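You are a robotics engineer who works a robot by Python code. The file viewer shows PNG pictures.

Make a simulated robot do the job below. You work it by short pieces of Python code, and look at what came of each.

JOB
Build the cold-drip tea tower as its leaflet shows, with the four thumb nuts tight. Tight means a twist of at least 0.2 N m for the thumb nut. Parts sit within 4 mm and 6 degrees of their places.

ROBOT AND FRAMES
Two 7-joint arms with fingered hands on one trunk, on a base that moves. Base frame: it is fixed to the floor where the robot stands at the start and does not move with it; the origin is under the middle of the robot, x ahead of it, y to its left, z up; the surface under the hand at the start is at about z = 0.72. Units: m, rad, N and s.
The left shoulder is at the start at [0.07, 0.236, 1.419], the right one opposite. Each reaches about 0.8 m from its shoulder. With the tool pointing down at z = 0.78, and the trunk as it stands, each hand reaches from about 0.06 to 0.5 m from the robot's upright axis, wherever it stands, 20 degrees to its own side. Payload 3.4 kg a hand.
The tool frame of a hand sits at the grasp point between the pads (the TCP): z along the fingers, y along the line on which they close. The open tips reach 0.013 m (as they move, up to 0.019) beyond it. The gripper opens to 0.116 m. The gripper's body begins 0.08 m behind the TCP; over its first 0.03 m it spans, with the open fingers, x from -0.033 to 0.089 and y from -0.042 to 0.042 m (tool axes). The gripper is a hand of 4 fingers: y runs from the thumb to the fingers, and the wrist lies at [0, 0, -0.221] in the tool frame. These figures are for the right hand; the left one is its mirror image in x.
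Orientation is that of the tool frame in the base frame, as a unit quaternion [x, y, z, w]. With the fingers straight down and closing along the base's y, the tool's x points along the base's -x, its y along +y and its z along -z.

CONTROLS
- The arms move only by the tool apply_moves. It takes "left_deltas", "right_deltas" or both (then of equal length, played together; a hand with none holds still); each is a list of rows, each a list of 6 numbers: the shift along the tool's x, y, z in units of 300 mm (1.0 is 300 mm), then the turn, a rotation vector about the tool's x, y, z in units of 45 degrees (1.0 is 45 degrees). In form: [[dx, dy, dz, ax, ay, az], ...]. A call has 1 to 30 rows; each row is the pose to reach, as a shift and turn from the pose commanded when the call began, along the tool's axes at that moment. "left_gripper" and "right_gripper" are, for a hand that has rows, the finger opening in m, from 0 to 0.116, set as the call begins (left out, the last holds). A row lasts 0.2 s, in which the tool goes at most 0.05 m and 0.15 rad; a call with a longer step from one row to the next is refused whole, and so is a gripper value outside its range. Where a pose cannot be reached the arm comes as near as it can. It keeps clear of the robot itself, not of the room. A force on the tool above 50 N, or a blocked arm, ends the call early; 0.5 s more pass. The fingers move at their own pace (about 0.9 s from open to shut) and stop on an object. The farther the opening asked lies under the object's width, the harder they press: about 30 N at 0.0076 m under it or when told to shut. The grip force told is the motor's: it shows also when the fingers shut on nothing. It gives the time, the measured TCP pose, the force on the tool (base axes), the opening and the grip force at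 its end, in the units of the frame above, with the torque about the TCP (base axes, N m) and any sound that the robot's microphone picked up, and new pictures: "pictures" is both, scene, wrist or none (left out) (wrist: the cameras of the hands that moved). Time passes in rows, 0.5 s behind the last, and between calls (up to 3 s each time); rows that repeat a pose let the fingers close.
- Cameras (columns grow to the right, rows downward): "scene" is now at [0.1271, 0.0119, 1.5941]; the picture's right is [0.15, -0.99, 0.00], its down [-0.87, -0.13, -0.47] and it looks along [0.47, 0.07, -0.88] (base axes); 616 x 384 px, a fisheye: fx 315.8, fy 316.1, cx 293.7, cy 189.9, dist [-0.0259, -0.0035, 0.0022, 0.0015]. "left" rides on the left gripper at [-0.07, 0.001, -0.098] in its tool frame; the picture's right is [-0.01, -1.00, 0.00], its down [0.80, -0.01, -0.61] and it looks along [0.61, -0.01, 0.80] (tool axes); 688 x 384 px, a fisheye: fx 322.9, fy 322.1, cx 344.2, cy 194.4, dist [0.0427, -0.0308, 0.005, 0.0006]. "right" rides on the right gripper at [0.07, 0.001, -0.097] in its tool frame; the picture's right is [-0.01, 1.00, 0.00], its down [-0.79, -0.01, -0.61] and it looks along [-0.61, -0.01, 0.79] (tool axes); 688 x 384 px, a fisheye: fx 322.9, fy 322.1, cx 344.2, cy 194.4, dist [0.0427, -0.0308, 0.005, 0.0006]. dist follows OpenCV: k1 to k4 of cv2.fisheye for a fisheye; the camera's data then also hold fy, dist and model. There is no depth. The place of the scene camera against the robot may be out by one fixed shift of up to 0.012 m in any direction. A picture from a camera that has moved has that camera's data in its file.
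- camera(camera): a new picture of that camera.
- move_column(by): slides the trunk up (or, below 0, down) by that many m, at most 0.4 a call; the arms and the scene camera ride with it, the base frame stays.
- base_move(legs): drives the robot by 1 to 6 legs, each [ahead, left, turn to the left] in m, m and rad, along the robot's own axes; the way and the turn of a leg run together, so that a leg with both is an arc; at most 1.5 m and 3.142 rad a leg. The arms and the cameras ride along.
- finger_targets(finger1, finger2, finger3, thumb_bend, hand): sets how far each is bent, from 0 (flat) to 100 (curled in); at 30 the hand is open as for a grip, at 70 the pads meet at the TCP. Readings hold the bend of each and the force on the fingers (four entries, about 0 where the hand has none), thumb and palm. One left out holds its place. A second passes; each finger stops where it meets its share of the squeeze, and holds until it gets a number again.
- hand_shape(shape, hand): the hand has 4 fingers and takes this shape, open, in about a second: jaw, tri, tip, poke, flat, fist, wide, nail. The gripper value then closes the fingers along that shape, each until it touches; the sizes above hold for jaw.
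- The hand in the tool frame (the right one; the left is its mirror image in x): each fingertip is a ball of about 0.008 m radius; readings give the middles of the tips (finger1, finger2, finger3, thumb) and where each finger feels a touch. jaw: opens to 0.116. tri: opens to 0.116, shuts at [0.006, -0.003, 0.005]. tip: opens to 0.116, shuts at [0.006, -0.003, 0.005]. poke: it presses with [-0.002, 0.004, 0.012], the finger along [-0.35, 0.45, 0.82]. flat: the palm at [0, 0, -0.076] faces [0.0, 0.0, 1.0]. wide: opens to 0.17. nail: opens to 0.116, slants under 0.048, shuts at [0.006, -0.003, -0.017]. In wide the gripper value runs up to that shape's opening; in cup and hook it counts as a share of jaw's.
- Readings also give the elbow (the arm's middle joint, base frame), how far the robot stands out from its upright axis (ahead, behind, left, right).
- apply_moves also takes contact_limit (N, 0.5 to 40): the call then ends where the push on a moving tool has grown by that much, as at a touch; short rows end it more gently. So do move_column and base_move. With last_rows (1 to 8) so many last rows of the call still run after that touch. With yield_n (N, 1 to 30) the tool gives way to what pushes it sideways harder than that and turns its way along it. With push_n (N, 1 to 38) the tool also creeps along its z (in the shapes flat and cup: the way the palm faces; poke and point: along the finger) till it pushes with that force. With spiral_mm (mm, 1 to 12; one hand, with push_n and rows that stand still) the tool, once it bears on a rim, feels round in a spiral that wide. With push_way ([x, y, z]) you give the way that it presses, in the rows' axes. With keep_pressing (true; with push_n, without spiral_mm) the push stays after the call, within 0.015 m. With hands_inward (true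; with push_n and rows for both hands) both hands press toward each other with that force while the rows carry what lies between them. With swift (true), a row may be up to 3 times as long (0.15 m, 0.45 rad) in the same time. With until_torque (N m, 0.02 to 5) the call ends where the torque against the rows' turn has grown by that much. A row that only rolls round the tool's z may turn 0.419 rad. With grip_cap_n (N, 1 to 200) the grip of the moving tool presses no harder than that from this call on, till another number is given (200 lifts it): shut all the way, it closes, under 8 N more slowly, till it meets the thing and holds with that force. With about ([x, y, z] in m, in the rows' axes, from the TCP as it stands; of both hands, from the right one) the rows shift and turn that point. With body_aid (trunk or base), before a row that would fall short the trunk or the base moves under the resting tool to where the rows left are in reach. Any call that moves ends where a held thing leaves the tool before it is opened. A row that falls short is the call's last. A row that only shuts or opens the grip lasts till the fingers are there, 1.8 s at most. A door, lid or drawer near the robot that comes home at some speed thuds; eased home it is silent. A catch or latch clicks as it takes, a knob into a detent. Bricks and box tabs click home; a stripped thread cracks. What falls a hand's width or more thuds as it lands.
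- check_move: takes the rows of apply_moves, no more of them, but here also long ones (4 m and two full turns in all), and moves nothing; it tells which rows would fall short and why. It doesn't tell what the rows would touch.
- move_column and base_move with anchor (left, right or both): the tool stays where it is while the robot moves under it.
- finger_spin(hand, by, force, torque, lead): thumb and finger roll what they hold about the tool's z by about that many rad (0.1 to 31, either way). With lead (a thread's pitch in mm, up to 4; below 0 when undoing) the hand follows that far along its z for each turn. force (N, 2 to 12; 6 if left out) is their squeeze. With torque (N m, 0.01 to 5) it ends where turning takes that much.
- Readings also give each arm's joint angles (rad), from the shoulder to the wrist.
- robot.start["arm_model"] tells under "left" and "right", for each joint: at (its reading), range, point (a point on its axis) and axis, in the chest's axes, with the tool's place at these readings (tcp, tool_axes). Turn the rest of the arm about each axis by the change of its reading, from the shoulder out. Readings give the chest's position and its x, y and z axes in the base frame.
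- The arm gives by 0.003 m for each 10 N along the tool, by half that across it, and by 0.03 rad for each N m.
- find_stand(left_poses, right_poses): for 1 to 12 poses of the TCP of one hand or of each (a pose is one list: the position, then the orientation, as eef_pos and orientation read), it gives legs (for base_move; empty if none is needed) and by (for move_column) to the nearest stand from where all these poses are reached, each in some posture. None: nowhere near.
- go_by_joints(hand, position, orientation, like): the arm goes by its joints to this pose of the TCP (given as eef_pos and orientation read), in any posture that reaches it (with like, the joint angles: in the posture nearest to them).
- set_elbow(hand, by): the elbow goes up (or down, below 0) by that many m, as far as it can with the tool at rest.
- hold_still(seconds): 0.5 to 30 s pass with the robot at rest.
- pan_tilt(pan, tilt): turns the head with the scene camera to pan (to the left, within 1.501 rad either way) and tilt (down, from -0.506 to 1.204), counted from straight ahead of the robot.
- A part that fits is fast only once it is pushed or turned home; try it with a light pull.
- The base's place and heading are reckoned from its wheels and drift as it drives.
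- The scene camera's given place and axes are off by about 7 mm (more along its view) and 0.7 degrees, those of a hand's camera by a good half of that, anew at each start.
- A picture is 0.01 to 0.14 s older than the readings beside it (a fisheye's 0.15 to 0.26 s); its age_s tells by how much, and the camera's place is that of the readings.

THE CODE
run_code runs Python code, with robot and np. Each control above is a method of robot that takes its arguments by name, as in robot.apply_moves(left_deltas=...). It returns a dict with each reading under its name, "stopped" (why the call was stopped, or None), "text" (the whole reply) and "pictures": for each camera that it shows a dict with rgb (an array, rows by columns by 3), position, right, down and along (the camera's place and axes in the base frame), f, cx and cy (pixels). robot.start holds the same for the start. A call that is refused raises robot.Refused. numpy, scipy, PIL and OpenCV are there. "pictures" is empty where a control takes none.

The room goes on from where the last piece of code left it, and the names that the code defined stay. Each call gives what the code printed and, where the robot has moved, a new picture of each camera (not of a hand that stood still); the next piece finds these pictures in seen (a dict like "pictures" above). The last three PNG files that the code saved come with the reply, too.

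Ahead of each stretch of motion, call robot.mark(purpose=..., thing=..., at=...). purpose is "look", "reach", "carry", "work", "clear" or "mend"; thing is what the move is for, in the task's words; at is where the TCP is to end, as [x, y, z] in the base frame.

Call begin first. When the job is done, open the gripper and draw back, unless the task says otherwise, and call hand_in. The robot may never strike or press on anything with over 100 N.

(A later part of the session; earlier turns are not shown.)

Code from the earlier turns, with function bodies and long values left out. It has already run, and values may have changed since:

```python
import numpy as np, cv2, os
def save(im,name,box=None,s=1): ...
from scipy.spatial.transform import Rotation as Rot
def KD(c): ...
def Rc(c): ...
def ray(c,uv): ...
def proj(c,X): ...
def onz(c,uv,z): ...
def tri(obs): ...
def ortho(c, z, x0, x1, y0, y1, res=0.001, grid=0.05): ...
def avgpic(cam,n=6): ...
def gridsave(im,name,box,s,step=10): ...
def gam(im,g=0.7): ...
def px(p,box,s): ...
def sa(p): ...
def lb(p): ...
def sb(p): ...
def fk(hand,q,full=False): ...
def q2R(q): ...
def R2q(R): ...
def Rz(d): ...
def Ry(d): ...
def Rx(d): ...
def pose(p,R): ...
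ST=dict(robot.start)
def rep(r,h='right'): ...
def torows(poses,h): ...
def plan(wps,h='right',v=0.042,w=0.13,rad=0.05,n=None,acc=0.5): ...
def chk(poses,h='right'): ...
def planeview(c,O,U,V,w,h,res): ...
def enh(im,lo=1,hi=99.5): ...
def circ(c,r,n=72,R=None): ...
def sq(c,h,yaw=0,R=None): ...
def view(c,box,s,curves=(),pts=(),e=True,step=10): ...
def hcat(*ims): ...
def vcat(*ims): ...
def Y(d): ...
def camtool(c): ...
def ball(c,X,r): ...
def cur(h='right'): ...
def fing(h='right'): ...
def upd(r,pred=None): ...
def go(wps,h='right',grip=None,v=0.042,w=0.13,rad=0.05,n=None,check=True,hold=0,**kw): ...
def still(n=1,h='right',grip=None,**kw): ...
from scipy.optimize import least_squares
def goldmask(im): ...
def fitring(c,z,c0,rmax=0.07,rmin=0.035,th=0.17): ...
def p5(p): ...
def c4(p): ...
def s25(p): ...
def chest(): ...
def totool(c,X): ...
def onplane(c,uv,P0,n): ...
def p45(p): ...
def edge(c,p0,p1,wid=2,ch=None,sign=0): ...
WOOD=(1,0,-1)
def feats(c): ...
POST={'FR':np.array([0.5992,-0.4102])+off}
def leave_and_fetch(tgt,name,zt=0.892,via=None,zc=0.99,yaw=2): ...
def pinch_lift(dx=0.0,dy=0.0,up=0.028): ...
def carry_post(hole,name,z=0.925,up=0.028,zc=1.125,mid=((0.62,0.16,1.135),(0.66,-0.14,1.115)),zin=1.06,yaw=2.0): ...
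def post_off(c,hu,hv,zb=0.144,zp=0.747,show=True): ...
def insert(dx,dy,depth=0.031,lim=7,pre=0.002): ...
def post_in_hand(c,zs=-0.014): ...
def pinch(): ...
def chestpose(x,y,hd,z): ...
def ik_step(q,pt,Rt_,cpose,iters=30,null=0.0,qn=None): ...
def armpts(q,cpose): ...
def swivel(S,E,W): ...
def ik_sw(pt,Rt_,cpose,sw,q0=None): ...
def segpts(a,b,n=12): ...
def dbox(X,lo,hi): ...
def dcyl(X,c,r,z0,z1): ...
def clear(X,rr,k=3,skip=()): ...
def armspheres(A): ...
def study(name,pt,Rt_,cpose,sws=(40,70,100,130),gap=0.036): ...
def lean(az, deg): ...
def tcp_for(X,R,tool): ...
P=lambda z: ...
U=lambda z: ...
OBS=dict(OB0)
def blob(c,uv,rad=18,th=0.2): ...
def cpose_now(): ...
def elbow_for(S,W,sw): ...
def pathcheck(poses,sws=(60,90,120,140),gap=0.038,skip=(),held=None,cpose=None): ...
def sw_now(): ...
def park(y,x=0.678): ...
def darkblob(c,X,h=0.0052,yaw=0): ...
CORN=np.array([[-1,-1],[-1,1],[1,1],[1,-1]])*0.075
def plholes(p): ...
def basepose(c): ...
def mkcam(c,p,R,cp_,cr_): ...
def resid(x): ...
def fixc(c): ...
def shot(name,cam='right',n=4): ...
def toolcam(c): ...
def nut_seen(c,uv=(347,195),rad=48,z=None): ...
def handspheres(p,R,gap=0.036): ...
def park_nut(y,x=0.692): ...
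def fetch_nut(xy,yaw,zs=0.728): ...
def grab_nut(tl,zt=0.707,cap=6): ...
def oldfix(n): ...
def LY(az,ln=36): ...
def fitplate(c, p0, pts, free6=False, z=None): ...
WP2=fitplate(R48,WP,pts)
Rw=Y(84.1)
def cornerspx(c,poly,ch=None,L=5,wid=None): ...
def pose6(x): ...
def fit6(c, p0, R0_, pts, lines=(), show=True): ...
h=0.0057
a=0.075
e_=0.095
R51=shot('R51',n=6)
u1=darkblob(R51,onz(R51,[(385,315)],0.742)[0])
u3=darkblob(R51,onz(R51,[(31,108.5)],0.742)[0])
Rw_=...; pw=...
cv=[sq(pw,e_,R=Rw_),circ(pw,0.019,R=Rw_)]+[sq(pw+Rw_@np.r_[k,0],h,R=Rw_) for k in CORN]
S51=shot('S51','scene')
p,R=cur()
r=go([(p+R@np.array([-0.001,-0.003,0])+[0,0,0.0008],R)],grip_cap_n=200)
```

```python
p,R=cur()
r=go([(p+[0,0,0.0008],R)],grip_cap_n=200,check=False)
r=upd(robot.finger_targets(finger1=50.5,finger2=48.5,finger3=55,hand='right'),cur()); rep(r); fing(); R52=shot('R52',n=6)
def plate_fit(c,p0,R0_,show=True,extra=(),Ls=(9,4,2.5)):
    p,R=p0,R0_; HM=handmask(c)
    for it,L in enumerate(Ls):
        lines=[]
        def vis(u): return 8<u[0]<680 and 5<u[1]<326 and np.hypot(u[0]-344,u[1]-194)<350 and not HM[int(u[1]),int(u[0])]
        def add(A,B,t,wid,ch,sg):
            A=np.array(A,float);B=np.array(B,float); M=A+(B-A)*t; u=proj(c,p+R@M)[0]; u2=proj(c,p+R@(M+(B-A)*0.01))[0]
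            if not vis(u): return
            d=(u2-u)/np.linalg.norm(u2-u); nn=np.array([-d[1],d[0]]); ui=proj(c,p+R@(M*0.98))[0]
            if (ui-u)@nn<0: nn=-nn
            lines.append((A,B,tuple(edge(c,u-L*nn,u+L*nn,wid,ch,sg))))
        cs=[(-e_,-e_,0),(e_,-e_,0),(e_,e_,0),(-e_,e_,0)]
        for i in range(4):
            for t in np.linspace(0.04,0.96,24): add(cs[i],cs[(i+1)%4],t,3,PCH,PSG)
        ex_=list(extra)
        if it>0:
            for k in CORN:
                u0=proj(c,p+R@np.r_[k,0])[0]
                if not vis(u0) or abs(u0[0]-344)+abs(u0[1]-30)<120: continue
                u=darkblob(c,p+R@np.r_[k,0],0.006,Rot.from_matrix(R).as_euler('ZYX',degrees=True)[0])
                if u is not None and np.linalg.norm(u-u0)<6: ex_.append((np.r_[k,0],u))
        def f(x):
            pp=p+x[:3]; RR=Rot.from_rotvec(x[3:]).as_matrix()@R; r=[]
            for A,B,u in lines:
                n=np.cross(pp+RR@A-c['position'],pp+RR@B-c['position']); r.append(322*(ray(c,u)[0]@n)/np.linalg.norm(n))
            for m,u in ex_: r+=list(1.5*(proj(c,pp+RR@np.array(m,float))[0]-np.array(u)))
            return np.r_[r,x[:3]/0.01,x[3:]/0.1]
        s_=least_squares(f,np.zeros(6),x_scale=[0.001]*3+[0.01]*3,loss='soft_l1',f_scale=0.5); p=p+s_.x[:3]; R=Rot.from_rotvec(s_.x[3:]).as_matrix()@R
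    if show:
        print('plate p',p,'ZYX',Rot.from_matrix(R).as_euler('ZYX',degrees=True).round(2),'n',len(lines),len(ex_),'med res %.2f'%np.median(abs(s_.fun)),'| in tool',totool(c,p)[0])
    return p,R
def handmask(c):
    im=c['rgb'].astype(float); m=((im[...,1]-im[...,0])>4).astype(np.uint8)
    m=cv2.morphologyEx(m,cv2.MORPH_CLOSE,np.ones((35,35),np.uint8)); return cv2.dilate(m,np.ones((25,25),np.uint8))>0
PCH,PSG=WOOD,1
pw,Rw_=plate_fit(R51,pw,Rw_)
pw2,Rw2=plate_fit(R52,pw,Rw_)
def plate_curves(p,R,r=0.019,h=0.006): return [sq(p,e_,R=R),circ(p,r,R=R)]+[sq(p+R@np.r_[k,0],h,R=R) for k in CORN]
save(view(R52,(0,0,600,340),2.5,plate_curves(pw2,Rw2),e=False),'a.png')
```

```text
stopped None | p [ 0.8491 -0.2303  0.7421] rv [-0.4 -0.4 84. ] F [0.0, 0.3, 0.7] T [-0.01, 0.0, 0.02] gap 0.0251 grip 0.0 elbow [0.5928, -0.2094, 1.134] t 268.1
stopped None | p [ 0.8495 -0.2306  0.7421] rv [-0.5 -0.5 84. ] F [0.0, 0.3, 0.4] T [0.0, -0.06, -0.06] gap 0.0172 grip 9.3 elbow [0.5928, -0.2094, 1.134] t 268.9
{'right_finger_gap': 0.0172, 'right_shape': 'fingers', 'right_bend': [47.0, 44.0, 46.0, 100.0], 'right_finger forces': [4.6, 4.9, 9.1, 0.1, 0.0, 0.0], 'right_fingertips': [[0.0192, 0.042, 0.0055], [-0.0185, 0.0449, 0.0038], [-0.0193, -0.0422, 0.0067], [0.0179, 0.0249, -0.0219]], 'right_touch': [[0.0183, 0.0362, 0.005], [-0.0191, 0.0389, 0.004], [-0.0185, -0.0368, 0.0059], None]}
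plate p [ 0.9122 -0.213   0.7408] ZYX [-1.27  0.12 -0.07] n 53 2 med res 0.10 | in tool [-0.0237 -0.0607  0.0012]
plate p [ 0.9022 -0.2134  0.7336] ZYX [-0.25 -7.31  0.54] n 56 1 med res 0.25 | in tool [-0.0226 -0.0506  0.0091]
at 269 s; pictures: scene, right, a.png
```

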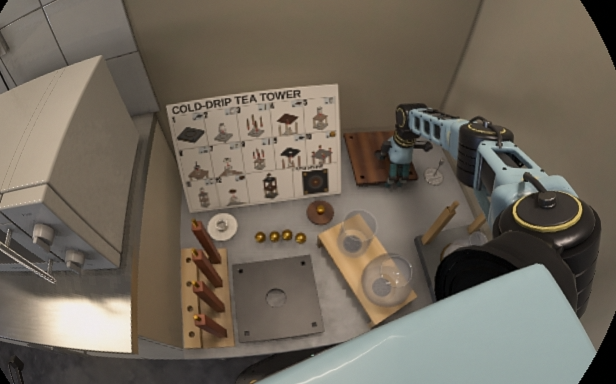

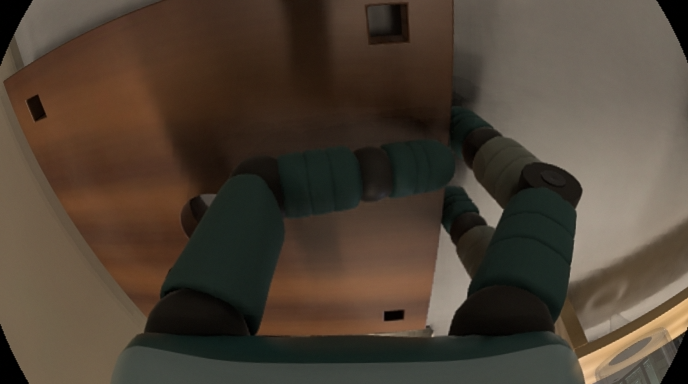

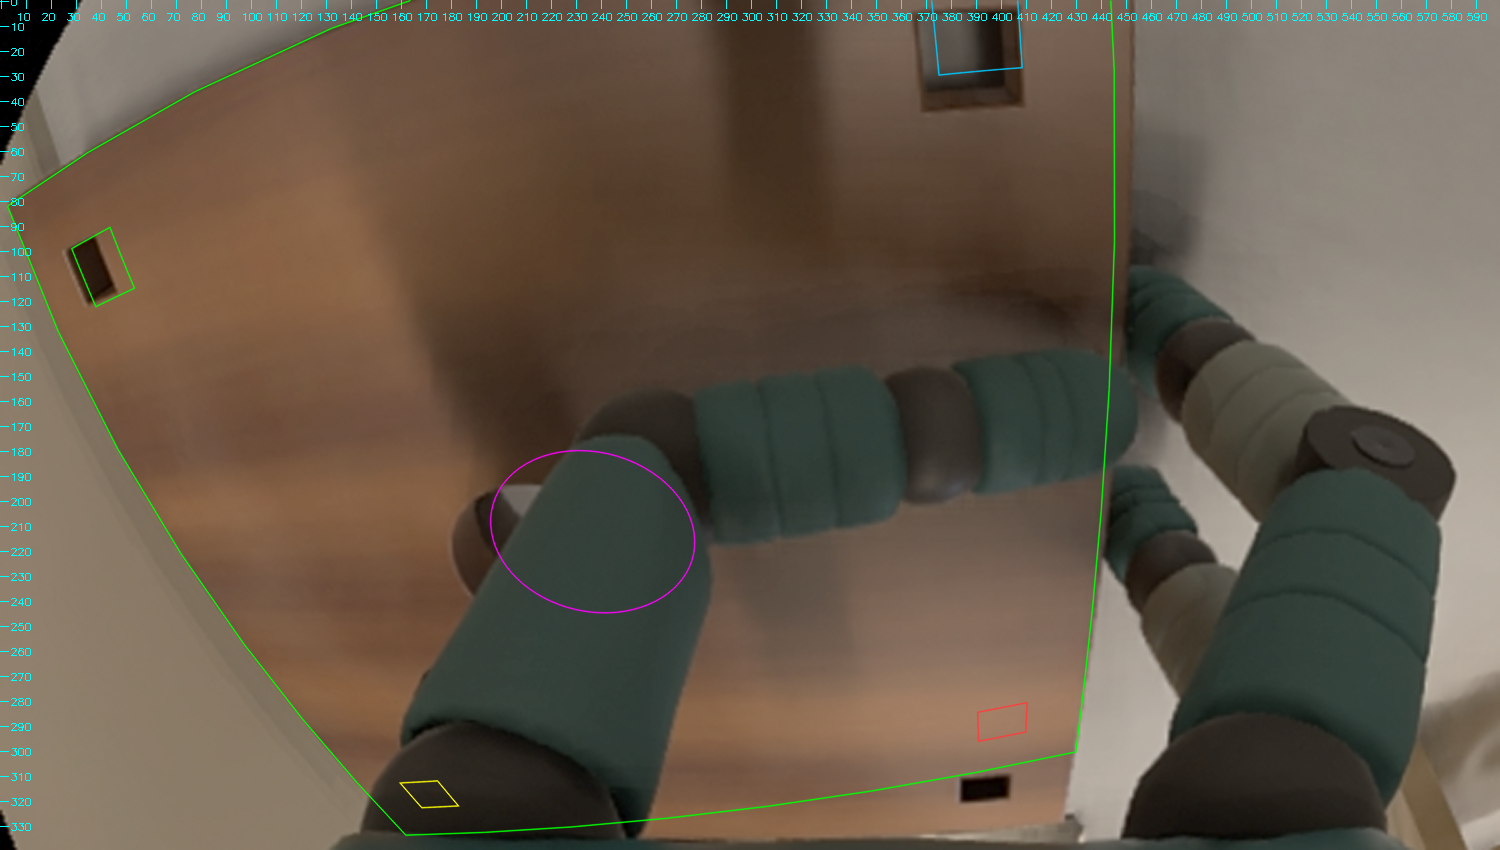

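```python
r=upd(robot.finger_targets(finger1=60,finger2=57,finger3=62,hand='right'),cur()); rep(r); fing(); R53=shot('R53',n=6)
def inhand(c,nh,p0,R0_):
    # nh: rough pixel centre of the near hole; shift the model to it first
    X=onz(c,[nh],p0[2])[0]; k=min(CORN,key=lambda k:np.linalg.norm(p0+R0_@np.r_[k,0]-X)); return plate_fit(c,p0+X-(p0+R0_@np.r_[k,0]),R0_)
def nearhole(c):
    im=c['rgb'][0:75,320:440].astype(float); m=(np.abs(im[...,0]-im[...,2])<0.22*im[...,0]+3); m=cv2.morphologyEx(m.astype(np.uint8),cv2.MORPH_OPEN,np.ones((5,5),np.uint8))
    n,lab,st,ce=cv2.connectedComponentsWithStats(m); i=1+np.argmax([st[j,4] if st[j,0]+st[j,2]<120 else 0 for j in range(1,n)]); return ce[i]+[320,0]+[3,3]
print(nearhole(R51),nearhole(R52),nearhole(R53))
pw2,Rw2=inhand(R52,(387,22),pw,Rw_); pw3,Rw3=inhand(R53,nearhole(R53),pw,Rw_)
save(view(R53,(0,0,600,340),2.5,plate_curves(pw3,Rw3),e=False),'a.png')
```

```text
stopped None | p [ 0.8496 -0.2307  0.7421] rv [-0.5 -0.6 84. ] F [-0.8, 0.8, -0.2] T [0.04, -0.12, 0.01] gap 0.0158 grip 12.4 elbow [0.5903, -0.2146, 1.133] t 270.0
{'right_finger_gap': 0.0158, 'right_shape': 'fingers', 'right_bend': [49.0, 46.0, 45.0, 100.0], 'right_finger forces': [6.0, 6.3, 11.8, 0.0, 0.0, 0.0], 'right_fingertips': [[0.0193, 0.0386, 0.0052], [-0.019, 0.0419, 0.0045], [-0.0194, -0.0454, 0.0061], [0.0179, 0.0249, -0.0219]], 'right_touch': [[0.0181, 0.0331, 0.0049], [-0.0193, 0.0354, 0.005], [-0.0179, -0.0387, 0.0058], None]}
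[368.2403  20.97  ] [382.8136  21.7949] [371.222   21.3307]
plate p [ 0.9076 -0.2126  0.7416] ZYX [-1.27 -0.11 -0.02] n 48 2 med res 0.11 | in tool [-0.024  -0.0559  0.0011]
plate p [ 0.9107 -0.2124  0.7417] ZYX [-0.76 -0.02 -0.09] n 48 2 med res 0.13 | in tool [-0.0245 -0.0589  0.0012]
at 270 s; pictures: scene, a.png
```

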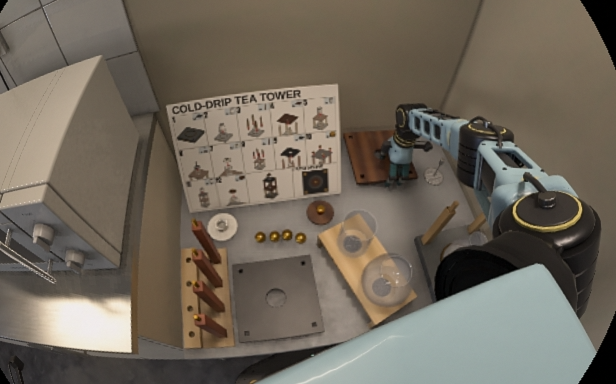

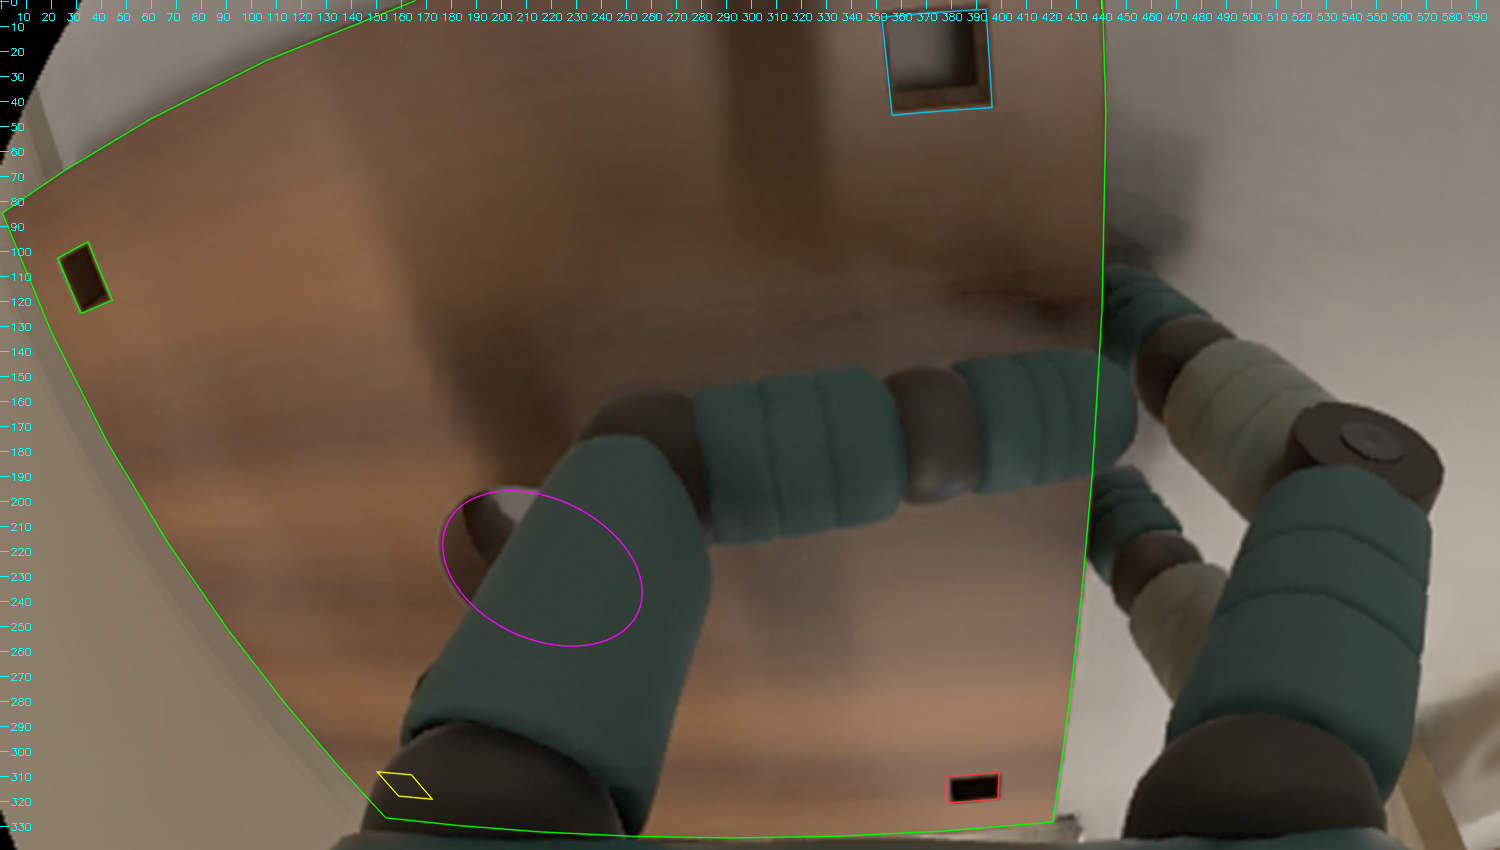

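```python
robot.mark(purpose='carry',thing='wooden shelf',at=[0.606,-0.315,0.917])
p,R=cur()
r=go([(p+[0,0,0.015],R)],v=0.004,check=False); fing(); R54=shot('R54',n=6)
pw4,Rw4=inhand(R54,nearhole(R54),pw3+[0,0,0.015],Rw3)
save(view(R54,(0,0,600,340),2.5,plate_curves(pw4,Rw4),e=False),'a.png'); print(ST['right_joint angles'])
```

```text
stopped None | p [ 0.8492 -0.2319  0.7557] rv [ 0.1  0.1 84. ] F [-0.4, 0.2, -1.9] T [-0.01, 0.13, 0.03] gap 0.0158 grip 12.1 elbow [0.5887, -0.2272, 1.1404] t 271.4
{'right_finger_gap': 0.0158, 'right_shape': 'fingers', 'right_bend': [49.0, 47.0, 45.0, 100.0], 'right_finger forces': [5.7, 6.3, 12.3, 0.1, 0.0, 0.0], 'right_fingertips': [[0.0193, 0.0386, 0.0052], [-0.019, 0.0419, 0.0045], [-0.0194, -0.0454, 0.0061], [0.0179, 0.0249, -0.0219]], 'right_touch': [[0.0184, 0.0327, 0.005], [-0.0195, 0.0354, 0.0055], [-0.0182, -0.0398, 0.0058], None]}
plate p [ 0.9105 -0.2136  0.7531] ZYX [-0.74  1.75 -0.16] n 49 2 med res 0.13 | in tool [-0.0246 -0.0591  0.0024]
[0.812, 0.909, -1.299, 0.67, 1.566, -1.004, -2.953]
at 271 s; pictures: scene, right, a.png
```

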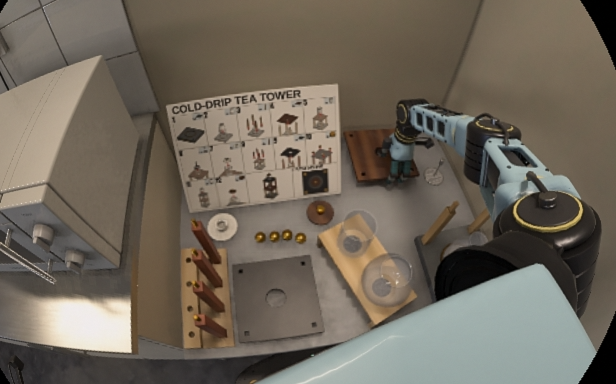

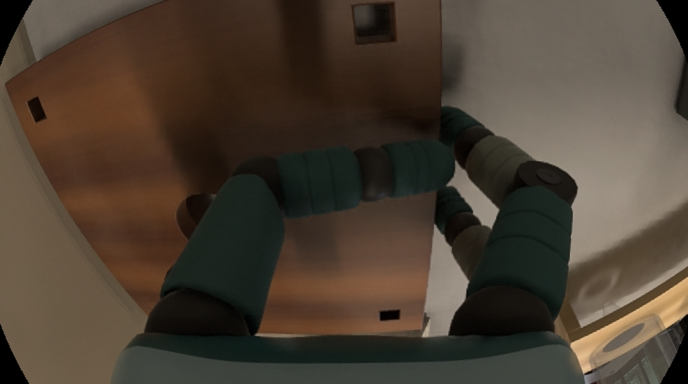

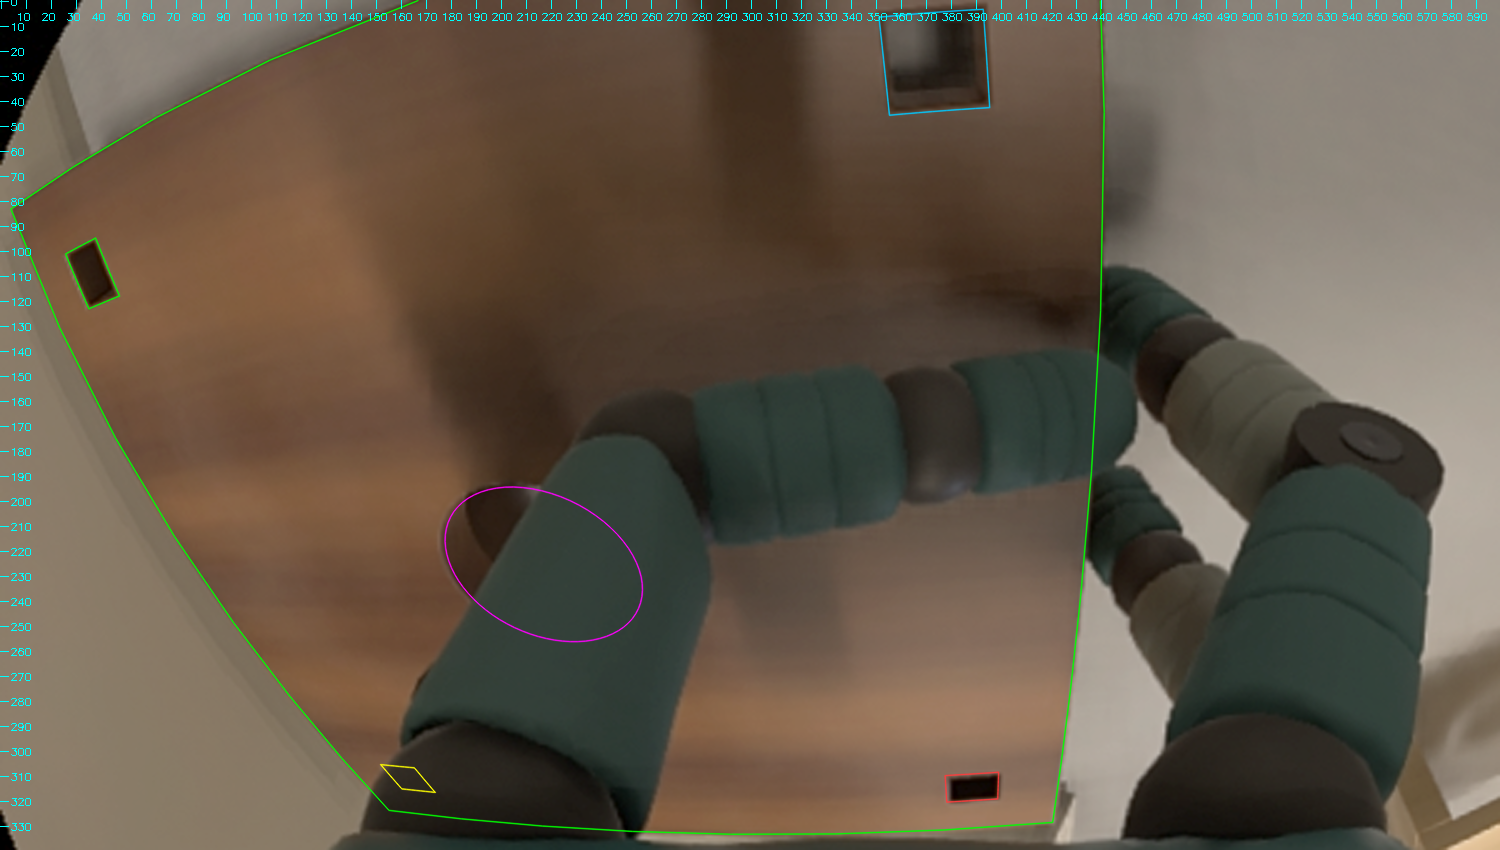

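```python
r=upd(robot.hold_still(seconds=2.0),cur()); rep(r); print(ST.get('right_mean force')); R55=shot('R55',n=6)
pw5,Rw5=inhand(R55,nearhole(R55),pw4,Rw4)
```

```text
stopped None | p [ 0.8491 -0.2317  0.7559] rv [ 0.1  0.1 84. ] F [-0.4, 0.7, -2.1] T [-0.07, 0.18, 0.01] gap 0.0158 grip 12.4 elbow [0.5891, -0.2242, 1.1428] t 273.4
[0.02, -0.17, -2.52]
plate p [ 0.9104 -0.2134  0.7533] ZYX [-0.74  1.74 -0.13] n 50 2 med res 0.11 | in tool [-0.0246 -0.0591  0.0024]
at 273 s; pictures: scene
```

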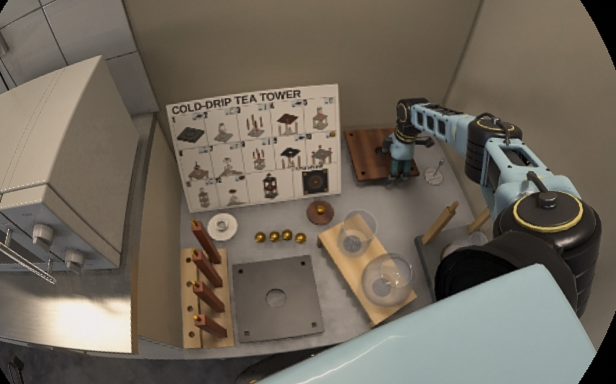

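```python
def rel(c,p,R): return c['Rt'].T@(p-c['tcp']),c['Rt'].T@R
HP,HR=rel(R55,pw5,Rw5)
def toolpose(p,R): Rt=R@HR.T; return (np.array(p)-Rt@HP,Rt)
r=upd(robot.move_column(by=0.15)); rep(r); print(ST['right_finger forces'],ST['chest position'])
del OBS['wood']
plateH=(np.array([HP+HR@np.array([x_,y_,-0.006]) for x_ in np.linspace(-0.089,0.089,5) for y_ in np.linspace(-0.089,0.089,5)]),np.full(25,0.008))
wps=[toolpose((0.87,-0.225,0.96),Rz(-5)),toolpose((0.80,-0.245,0.99),Rz(-25))]
pathcheck(plan(wps,v=0.035,w=0.11),sws=(70,110),gap=0.08,held=plateH)
r=go(wps,v=0.035,w=0.11); R56=shot('R56',n=6); sw_now(); print(ST['right_finger forces'])
```

```text
stopped None | p [ 0.8505 -0.2302  0.9046] rv [ 0.1 -0.3 84. ] F [0.3, -0.3, -2.8] T [-0.04, 0.13, -0.04] gap 0.0158 grip 12.4 elbow [0.5892, -0.2242, 1.2928] t 275.8
[5.7, 6.2, 12.3, 0.0, 0.0, 0.0] [0.2315, 0.0986, 1.4178]
hand: postFL 0.075 back 0.105 leaflet 0.135 wall 0.142
held: back 0.016 leaflet 0.042 postFL 0.072 wall 0.098
 arm 70 wall 0.111 back 0.138 leaflet 0.204
 arm 110 wall 0.085 back 0.138 leaflet 0.204
 d 0.428..0.556 8 rows every row is in reach
stopped None | p [ 0.7354 -0.2364  0.9916] rv [-1.1 -1.2 59.8] F [0.3, 0.2, -2.9] T [0.02, 0.16, -0.01] gap 0.0159 grip 11.7 elbow [0.5102, -0.3369, 1.4003] t 278.5
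swivel 115 d 0.424 arm wall 0.085 back 0.253 postFL 0.257 [0.651, 1.566, -1.304, 1.702, 1.442, -0.904, -2.046]
[5.5, 6.3, 12.2, 0.0, 0.0, 0.1]
at 278 s; pictures: scene, right, left
```

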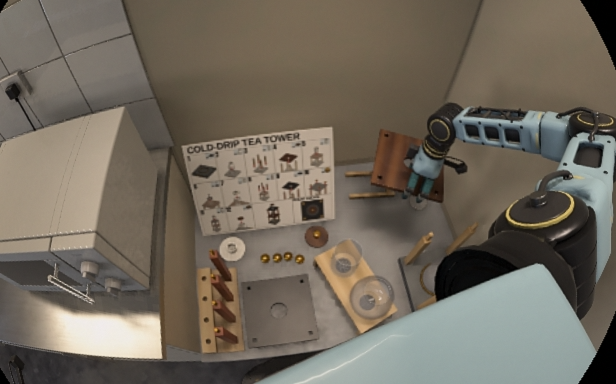

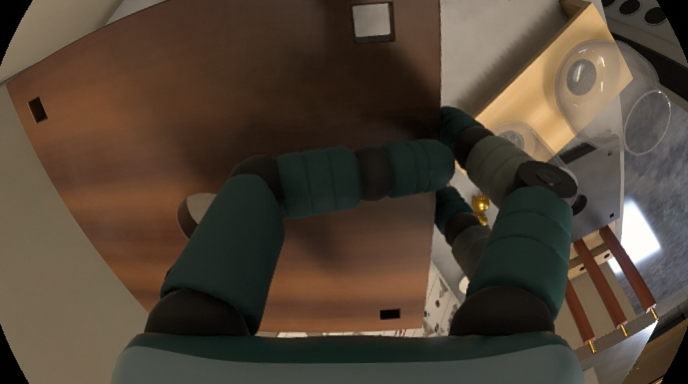

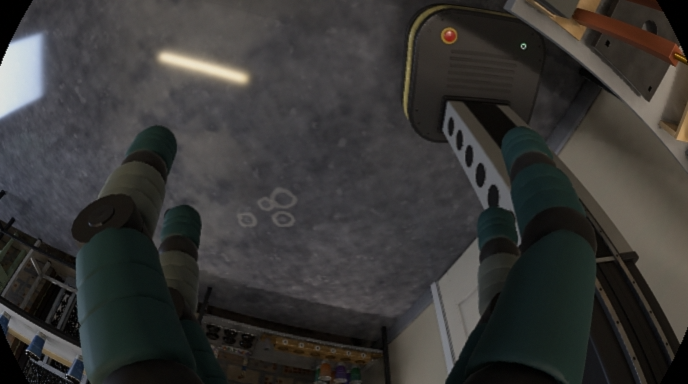

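```python
pw6,Rw6=inhand(R56,nearhole(R56),R56['tcp']+R56['Rt']@HP,R56['Rt']@HR)
HP,HR=rel(R56,pw6,Rw6)
TC_=np.array([0.5440,-0.3358]); TY=1.7
wps=[toolpose((0.71,-0.26,1.0),Rz(-90)),toolpose((0.60,-0.31,1.0),Rz(-170)),toolpose((*TC_,0.99),Rz(TY-180)),toolpose((*TC_,0.962),Rz(TY-180))]
pathcheck(plan(wps,v=0.035,w=0.12,rad=0.02),sws=(70,110),gap=0.08,held=plateH)
r=go(wps,v=0.035,w=0.12,rad=0.02); R57=shot('R57',n=6); S57=shot('S57','scene'); sw_now(); print(ST['right_finger forces'])
save(view(R57,(335,0,460,70),10,e=False),'a.png')
```

```text
plate p [ 0.7991 -0.2446  0.9902] ZYX [-24.51   0.49  -0.21] n 49 2 med res 0.10 | in tool [-0.0249 -0.0591  0.0031]
hand: postFL 0.042 postFR 0.067 postNL 0.084 carafe 0.088
held: postFL 0.016 postNR 0.016 postNL 0.016 postFR 0.017
 arm 70 wall 0.103 postFL 0.212 postFR 0.224
 arm 110 wall 0.060 postFL 0.212 postFR 0.224
 d 0.376..0.423 26 rows every row is in reach
stopped None | p [ 0.6043 -0.3149  0.9627] rv [ -2.    1.1 -93.8] F [0.9, -0.1, -2.7] T [0.04, -0.17, 0.02] gap 0.0158 grip 12.5 elbow [0.4672, -0.3558, 1.4509] t 284.2
swivel 143 d 0.390 arm wall 0.071 postFL 0.213 postFR 0.225 [0.524, 1.824, -1.583, 1.866, 1.503, -0.548, 0.527]
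[5.4, 6.4, 12.4, 0.0, 0.0, 0.0]
at 284 s; pictures: scene, right, a.png
```

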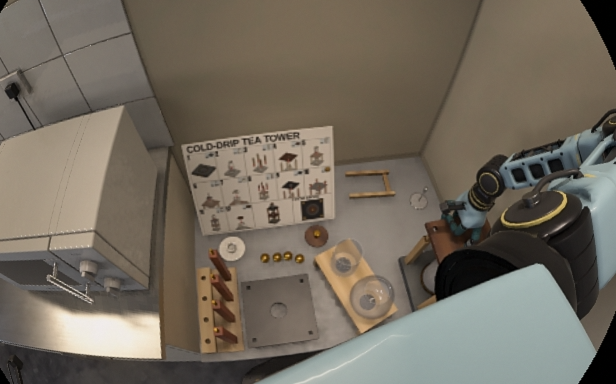

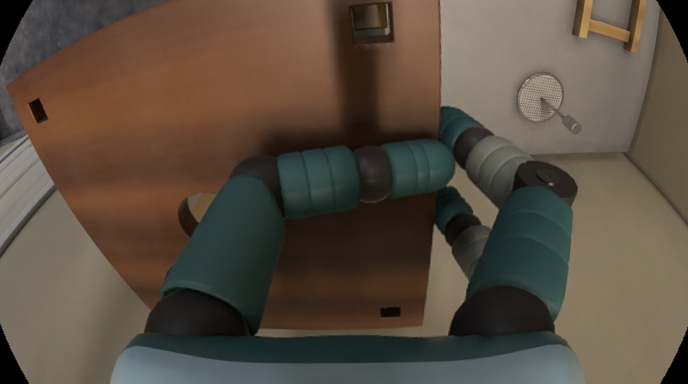

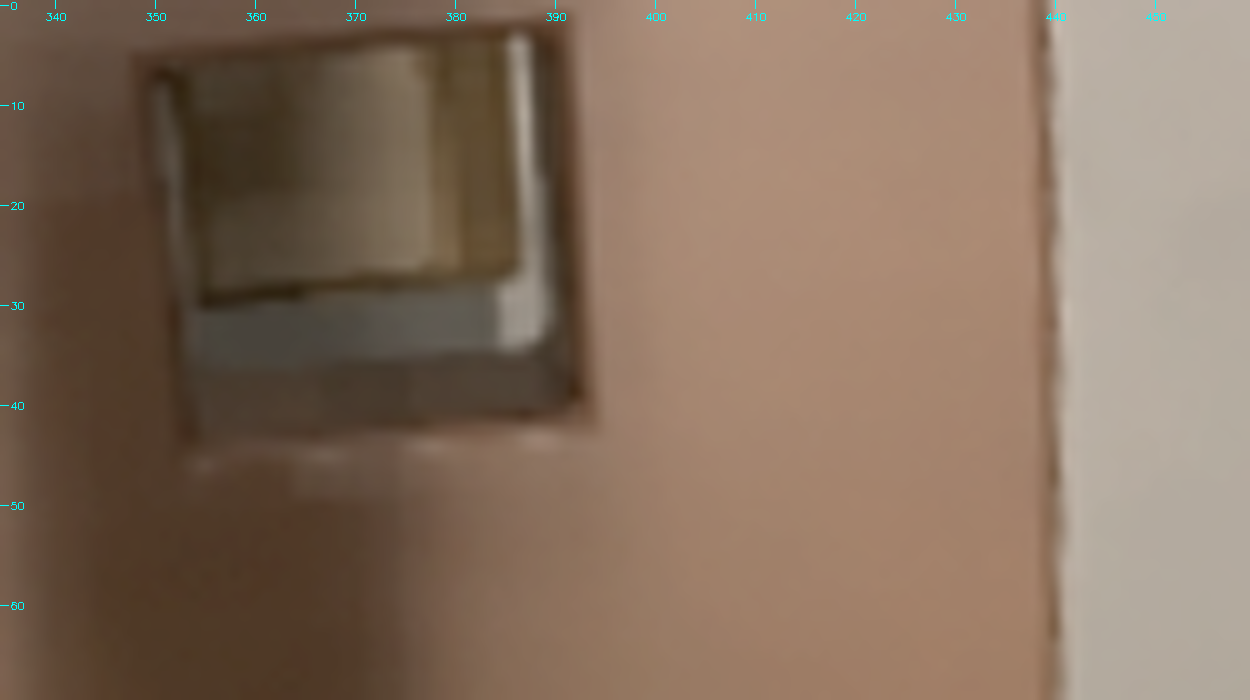

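```python
def nearpts(c4,h=0.006): return [((-a+h,-a-h,0),c4[0]),((-a-h,-a-h,0),c4[1]),((-a-h,-a+h,0),c4[2]),((-a+h,-a+h,0),c4[3])]
pw7,Rw7=plate_fit(R57,R57['tcp']+R57['Rt']@HP,R57['Rt']@HR,extra=nearpts([(349,5.5),(391,1.5),(393.5,41),(352.5,44.5)]))
Hc=pw7+Rw7@np.array([-a,-a,0]); print('hole',Hc,'direct',onplane(R57,[(349,5.5),(391,1.5),(393.5,41),(352.5,44.5)],pw7,Rw7[:,2]).mean(0))
for z in (0.933,0.936): print('tenon corner',onz(R57,[(378,26.5)],z)[0]+Rz(TY)@np.array([-0.00475,0.00475,0]))
print('shoulder corner',onz(R57,[(386.3,27.5)],0.904)[0]+Rz(TY)@np.array([-0.0096,0.0096,0]), 'expected',TC_+(Rz(TY)@np.array([a,a,0]))[:2])
T0=onz(R57,[(378,26.5)],0.934)[0]+Rz(TY)@np.array([-0.00475,0.00475,0])
cv=[sq(T0,0.00475,TY),sq(T0-[0,0,0.03],0.0096,TY),sq(Hc,0.006,R=Rw7),sq(Hc-[0,0,0.012],0.006,R=Rw7)]
save(view(R57,(335,0,410,55),14,cv,e=True),'a.png'); save(view(R57,(0,0,600,340),2.5,plate_curves(pw7,Rw7),e=False),'b.png')
```

```text
plate p [ 0.5438 -0.3358  0.9608] ZYX [-177.96    0.36   -0.93] n 53 6 med res 0.24 | in tool [-0.0249 -0.0589  0.0042]
hole [ 0.6161 -0.2582  0.9625] direct [ 0.6161 -0.2581  0.9625]
tenon corner [ 0.6146 -0.259   0.933 ]
tenon corner [ 0.6145 -0.2586  0.936 ]
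shoulder corner [ 0.615  -0.2593  0.904 ] expected [ 0.6167 -0.2586]
at 284 s; pictures: a.png, b.png
```

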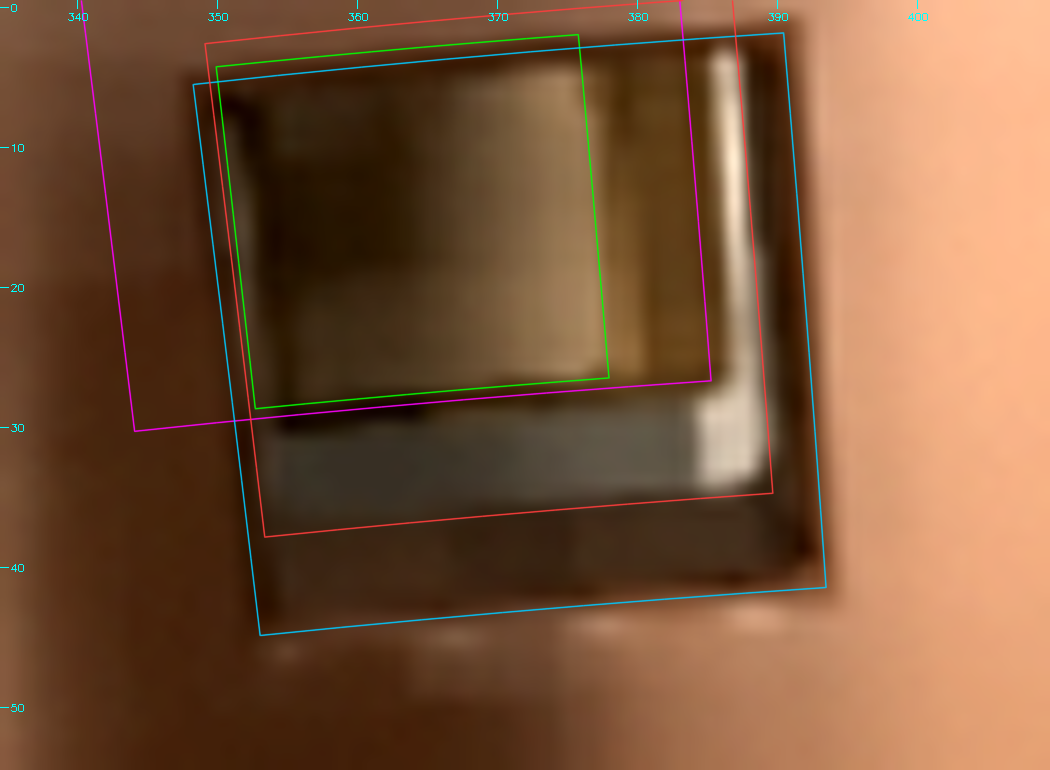

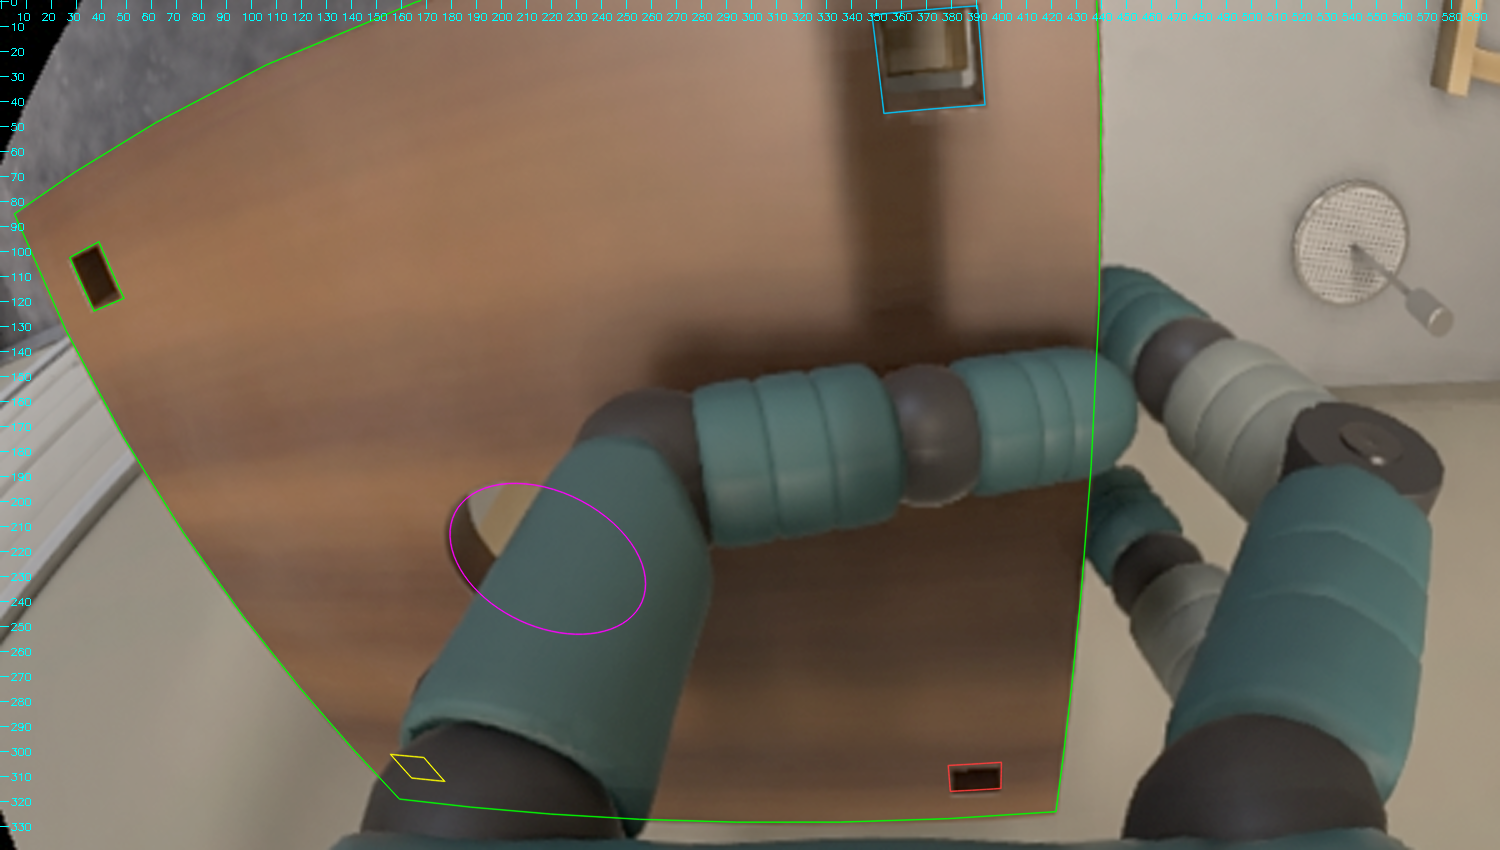

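```python
print(cur())
print(pw7,Rw7)
```

```text
(array([ 0.6043, -0.3149,  0.9627]), array([[ 0.0668,  0.9972, -0.0341],
       [ 0.9977, -0.0672, -0.0094],
       [-0.0116, -0.0334, -0.9994]]))
[ 0.5438 -0.3358  0.9608] [[-0.9993  0.0356 -0.0057]
 [-0.0355 -0.9992 -0.0165]
 [-0.0063 -0.0163  0.9998]]
at 284 s; pictures: none, as the robot has not moved
```

```python
c=shot('R58')
pw8,Rw8=plate_fit(c,pw7,Rw7)
save(view(c,(0,0,688,384),2,plate_curves(pw8,Rw8)+[sq(np.r_[POST[k],0.935],0.00475,1.7) for k in POST],step=50),'a.png')
fing()
```

```text
plate p [ 0.5436 -0.336   0.9611] ZYX [-178.04    0.58   -0.97] n 53 2 med res 0.12 | in tool [-0.0251 -0.0591  0.0039]
{'right_finger_gap': 0.0158, 'right_shape': 'fingers', 'right_bend': [49.0, 46.0, 45.0, 100.0], 'right_finger forces': [5.4, 6.4, 12.4, 0.0, 0.0, 0.0], 'right_fingertips': [[0.0188, 0.0381, 0.0052], [-0.019, 0.0419, 0.0045], [-0.0194, -0.0454, 0.0061], [0.0179, 0.0249, -0.0219]], 'right_touch': [[0.0183, 0.0329, 0.0041], [-0.0193, 0.0365, 0.0049], [-0.0177, -0.0397, 0.0055], None]}
at 284 s; pictures: a.png
```

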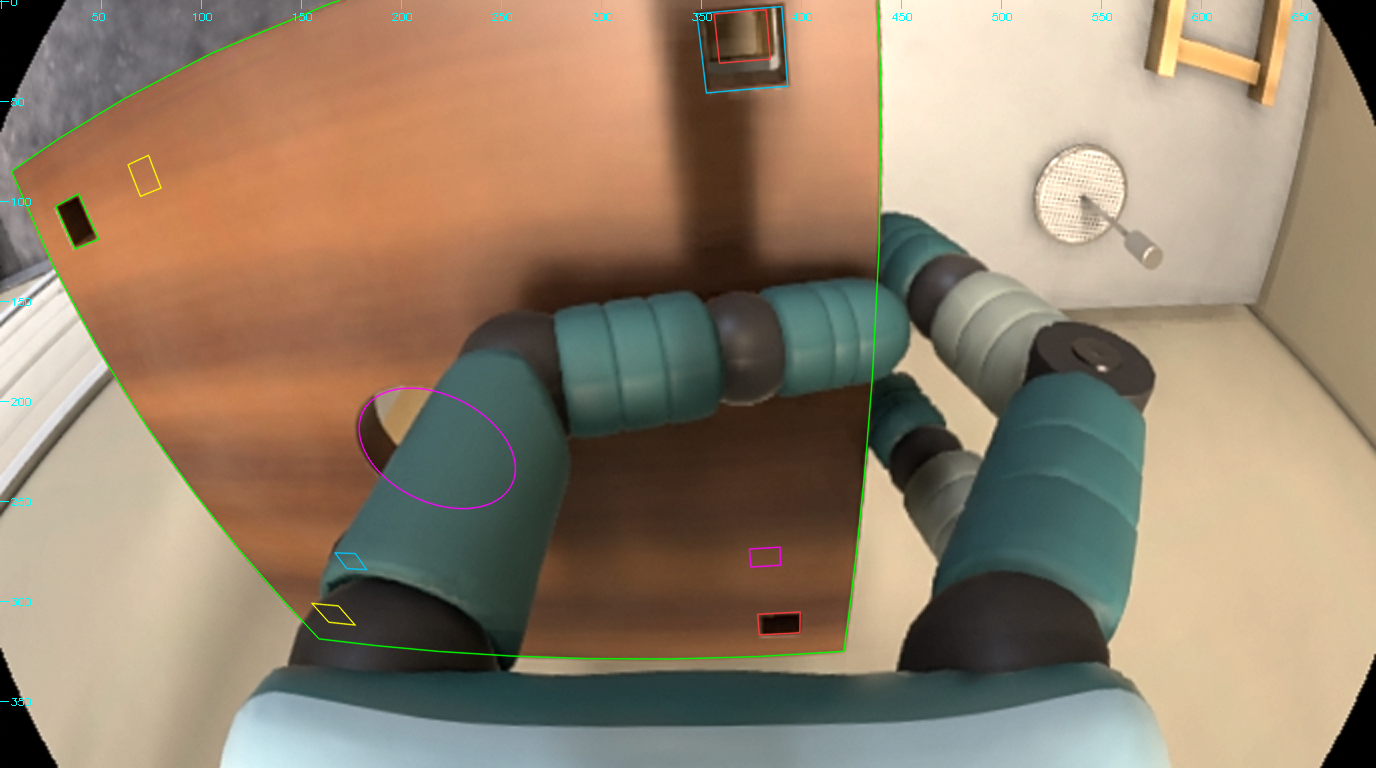

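```python
HP,HR=rel(c,pw8,Rw8)
Rg=Rz(1.6-180)
robot.mark(purpose='carry',thing='wood shelf',at=[float(x) for x in toolpose((0.5421,-0.3364,0.916),Rg)[0]])
r=go([toolpose((0.5421,-0.3364,0.953),Rg)],v=0.004,w=0.012,contact_limit=4)
c=shot('R59')
p,R=cur()
pw9,Rw9=plate_fit(c,p+R@HP,R@HR)
save(hcat(view(c,(330,0,420,70),8,plate_curves(pw9,Rw9)+[sq(np.r_[POST[k],0.935],0.00475,1.7) for k in POST]),view(c,(330,0,420,70),8)),'a.png')
```

```text
stopped None | p [ 0.603  -0.3162  0.9539] rv [ -3.2   0.7 -94.2] F [0.5, 0.6, -4.2] T [0.05, -0.19, 0.0] gap 0.0158 grip 11.9 elbow [0.47, -0.3496, 1.4437] t 285.6
plate p [ 0.5465 -0.3366  0.9457] ZYX [-178.41   -6.09   -0.29] n 60 1 med res 0.28 | in tool [-0.0243 -0.0544  0.0111]
at 286 s; pictures: scene, right, a.png
```

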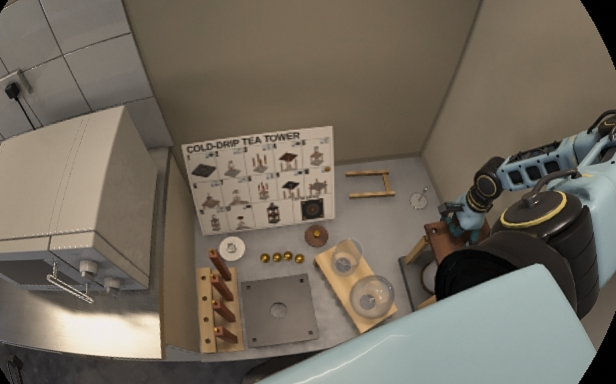

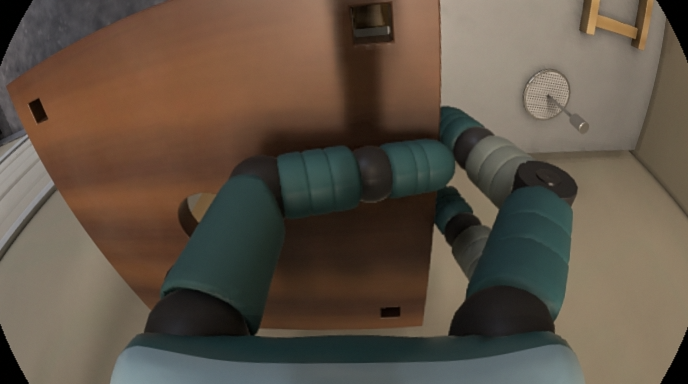

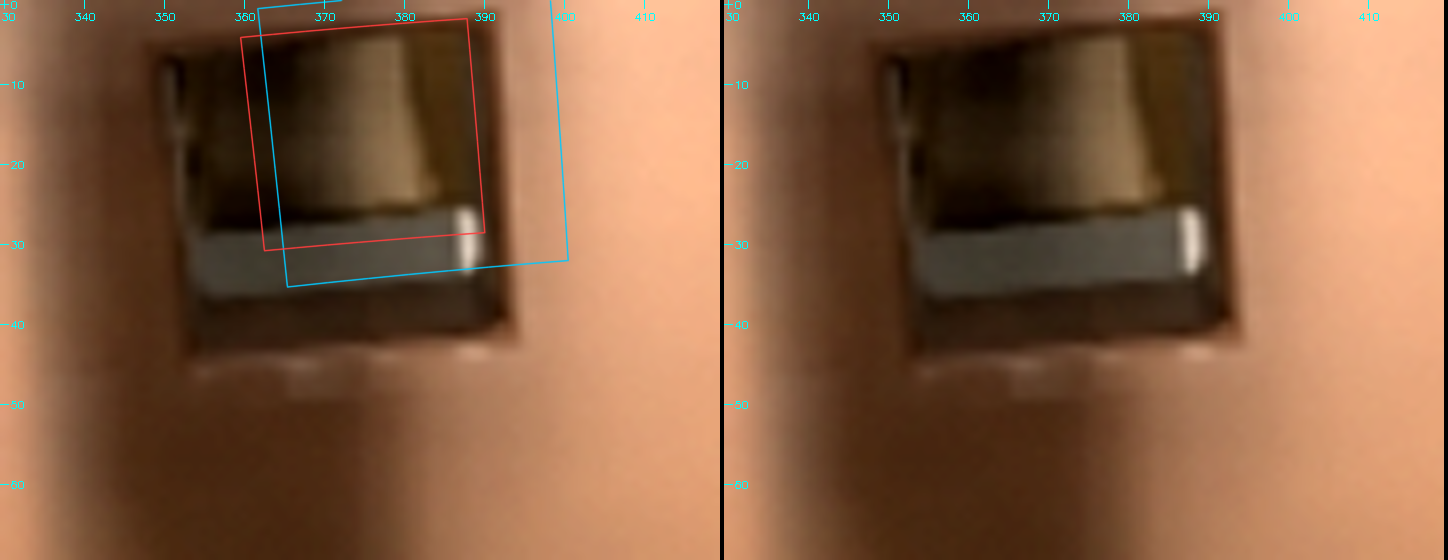

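```python
pw9,Rw9=plate_fit(c,p+R@HP,R@HR,Ls=(3,2.5,2))
k=min(CORN,key=lambda k:np.linalg.norm((pw9+Rw9@np.r_[k,0])[:2]-POST['FL']))
Hh=pw9+Rw9@np.r_[k,0]; print(Hh)
cv=[sq(Hh,0.006,R=Rw9),sq(Hh-0.012*Rw9[:,2],0.006,R=Rw9),sq(np.r_[POST['FL'],0.935],0.00475,1.7)]
save(hcat(view(c,(335,0,410,55),9,cv),view(c,(335,0,410,55),9,e=False)),'a.png')
for z in (0.933,0.935,0.937): print(z,onz(c,[(354.5,27.5),(383,25.3),(379.5,4)],z))
print(c['position'])
```

```text
plate p [ 0.5423 -0.3368  0.9526] ZYX [-178.43   -0.33   -0.1 ] n 53 2 med res 0.11 | in tool [-0.025  -0.0588  0.0044]
[ 0.6152 -0.2598  0.9523]
0.933 [[ 0.6096 -0.2637  0.933 ]
 [ 0.6196 -0.2635  0.933 ]
 [ 0.6188 -0.2558  0.933 ]]
0.935 [[ 0.6097 -0.2633  0.935 ]
 [ 0.6194 -0.2632  0.935 ]
 [ 0.6187 -0.2556  0.935 ]]
0.937 [[ 0.6097 -0.263   0.937 ]
 [ 0.6193 -0.2628  0.937 ]
 [ 0.6186 -0.2554  0.937 ]]
[ 0.6127 -0.2444  1.05  ]
at 286 s; pictures: a.png
```

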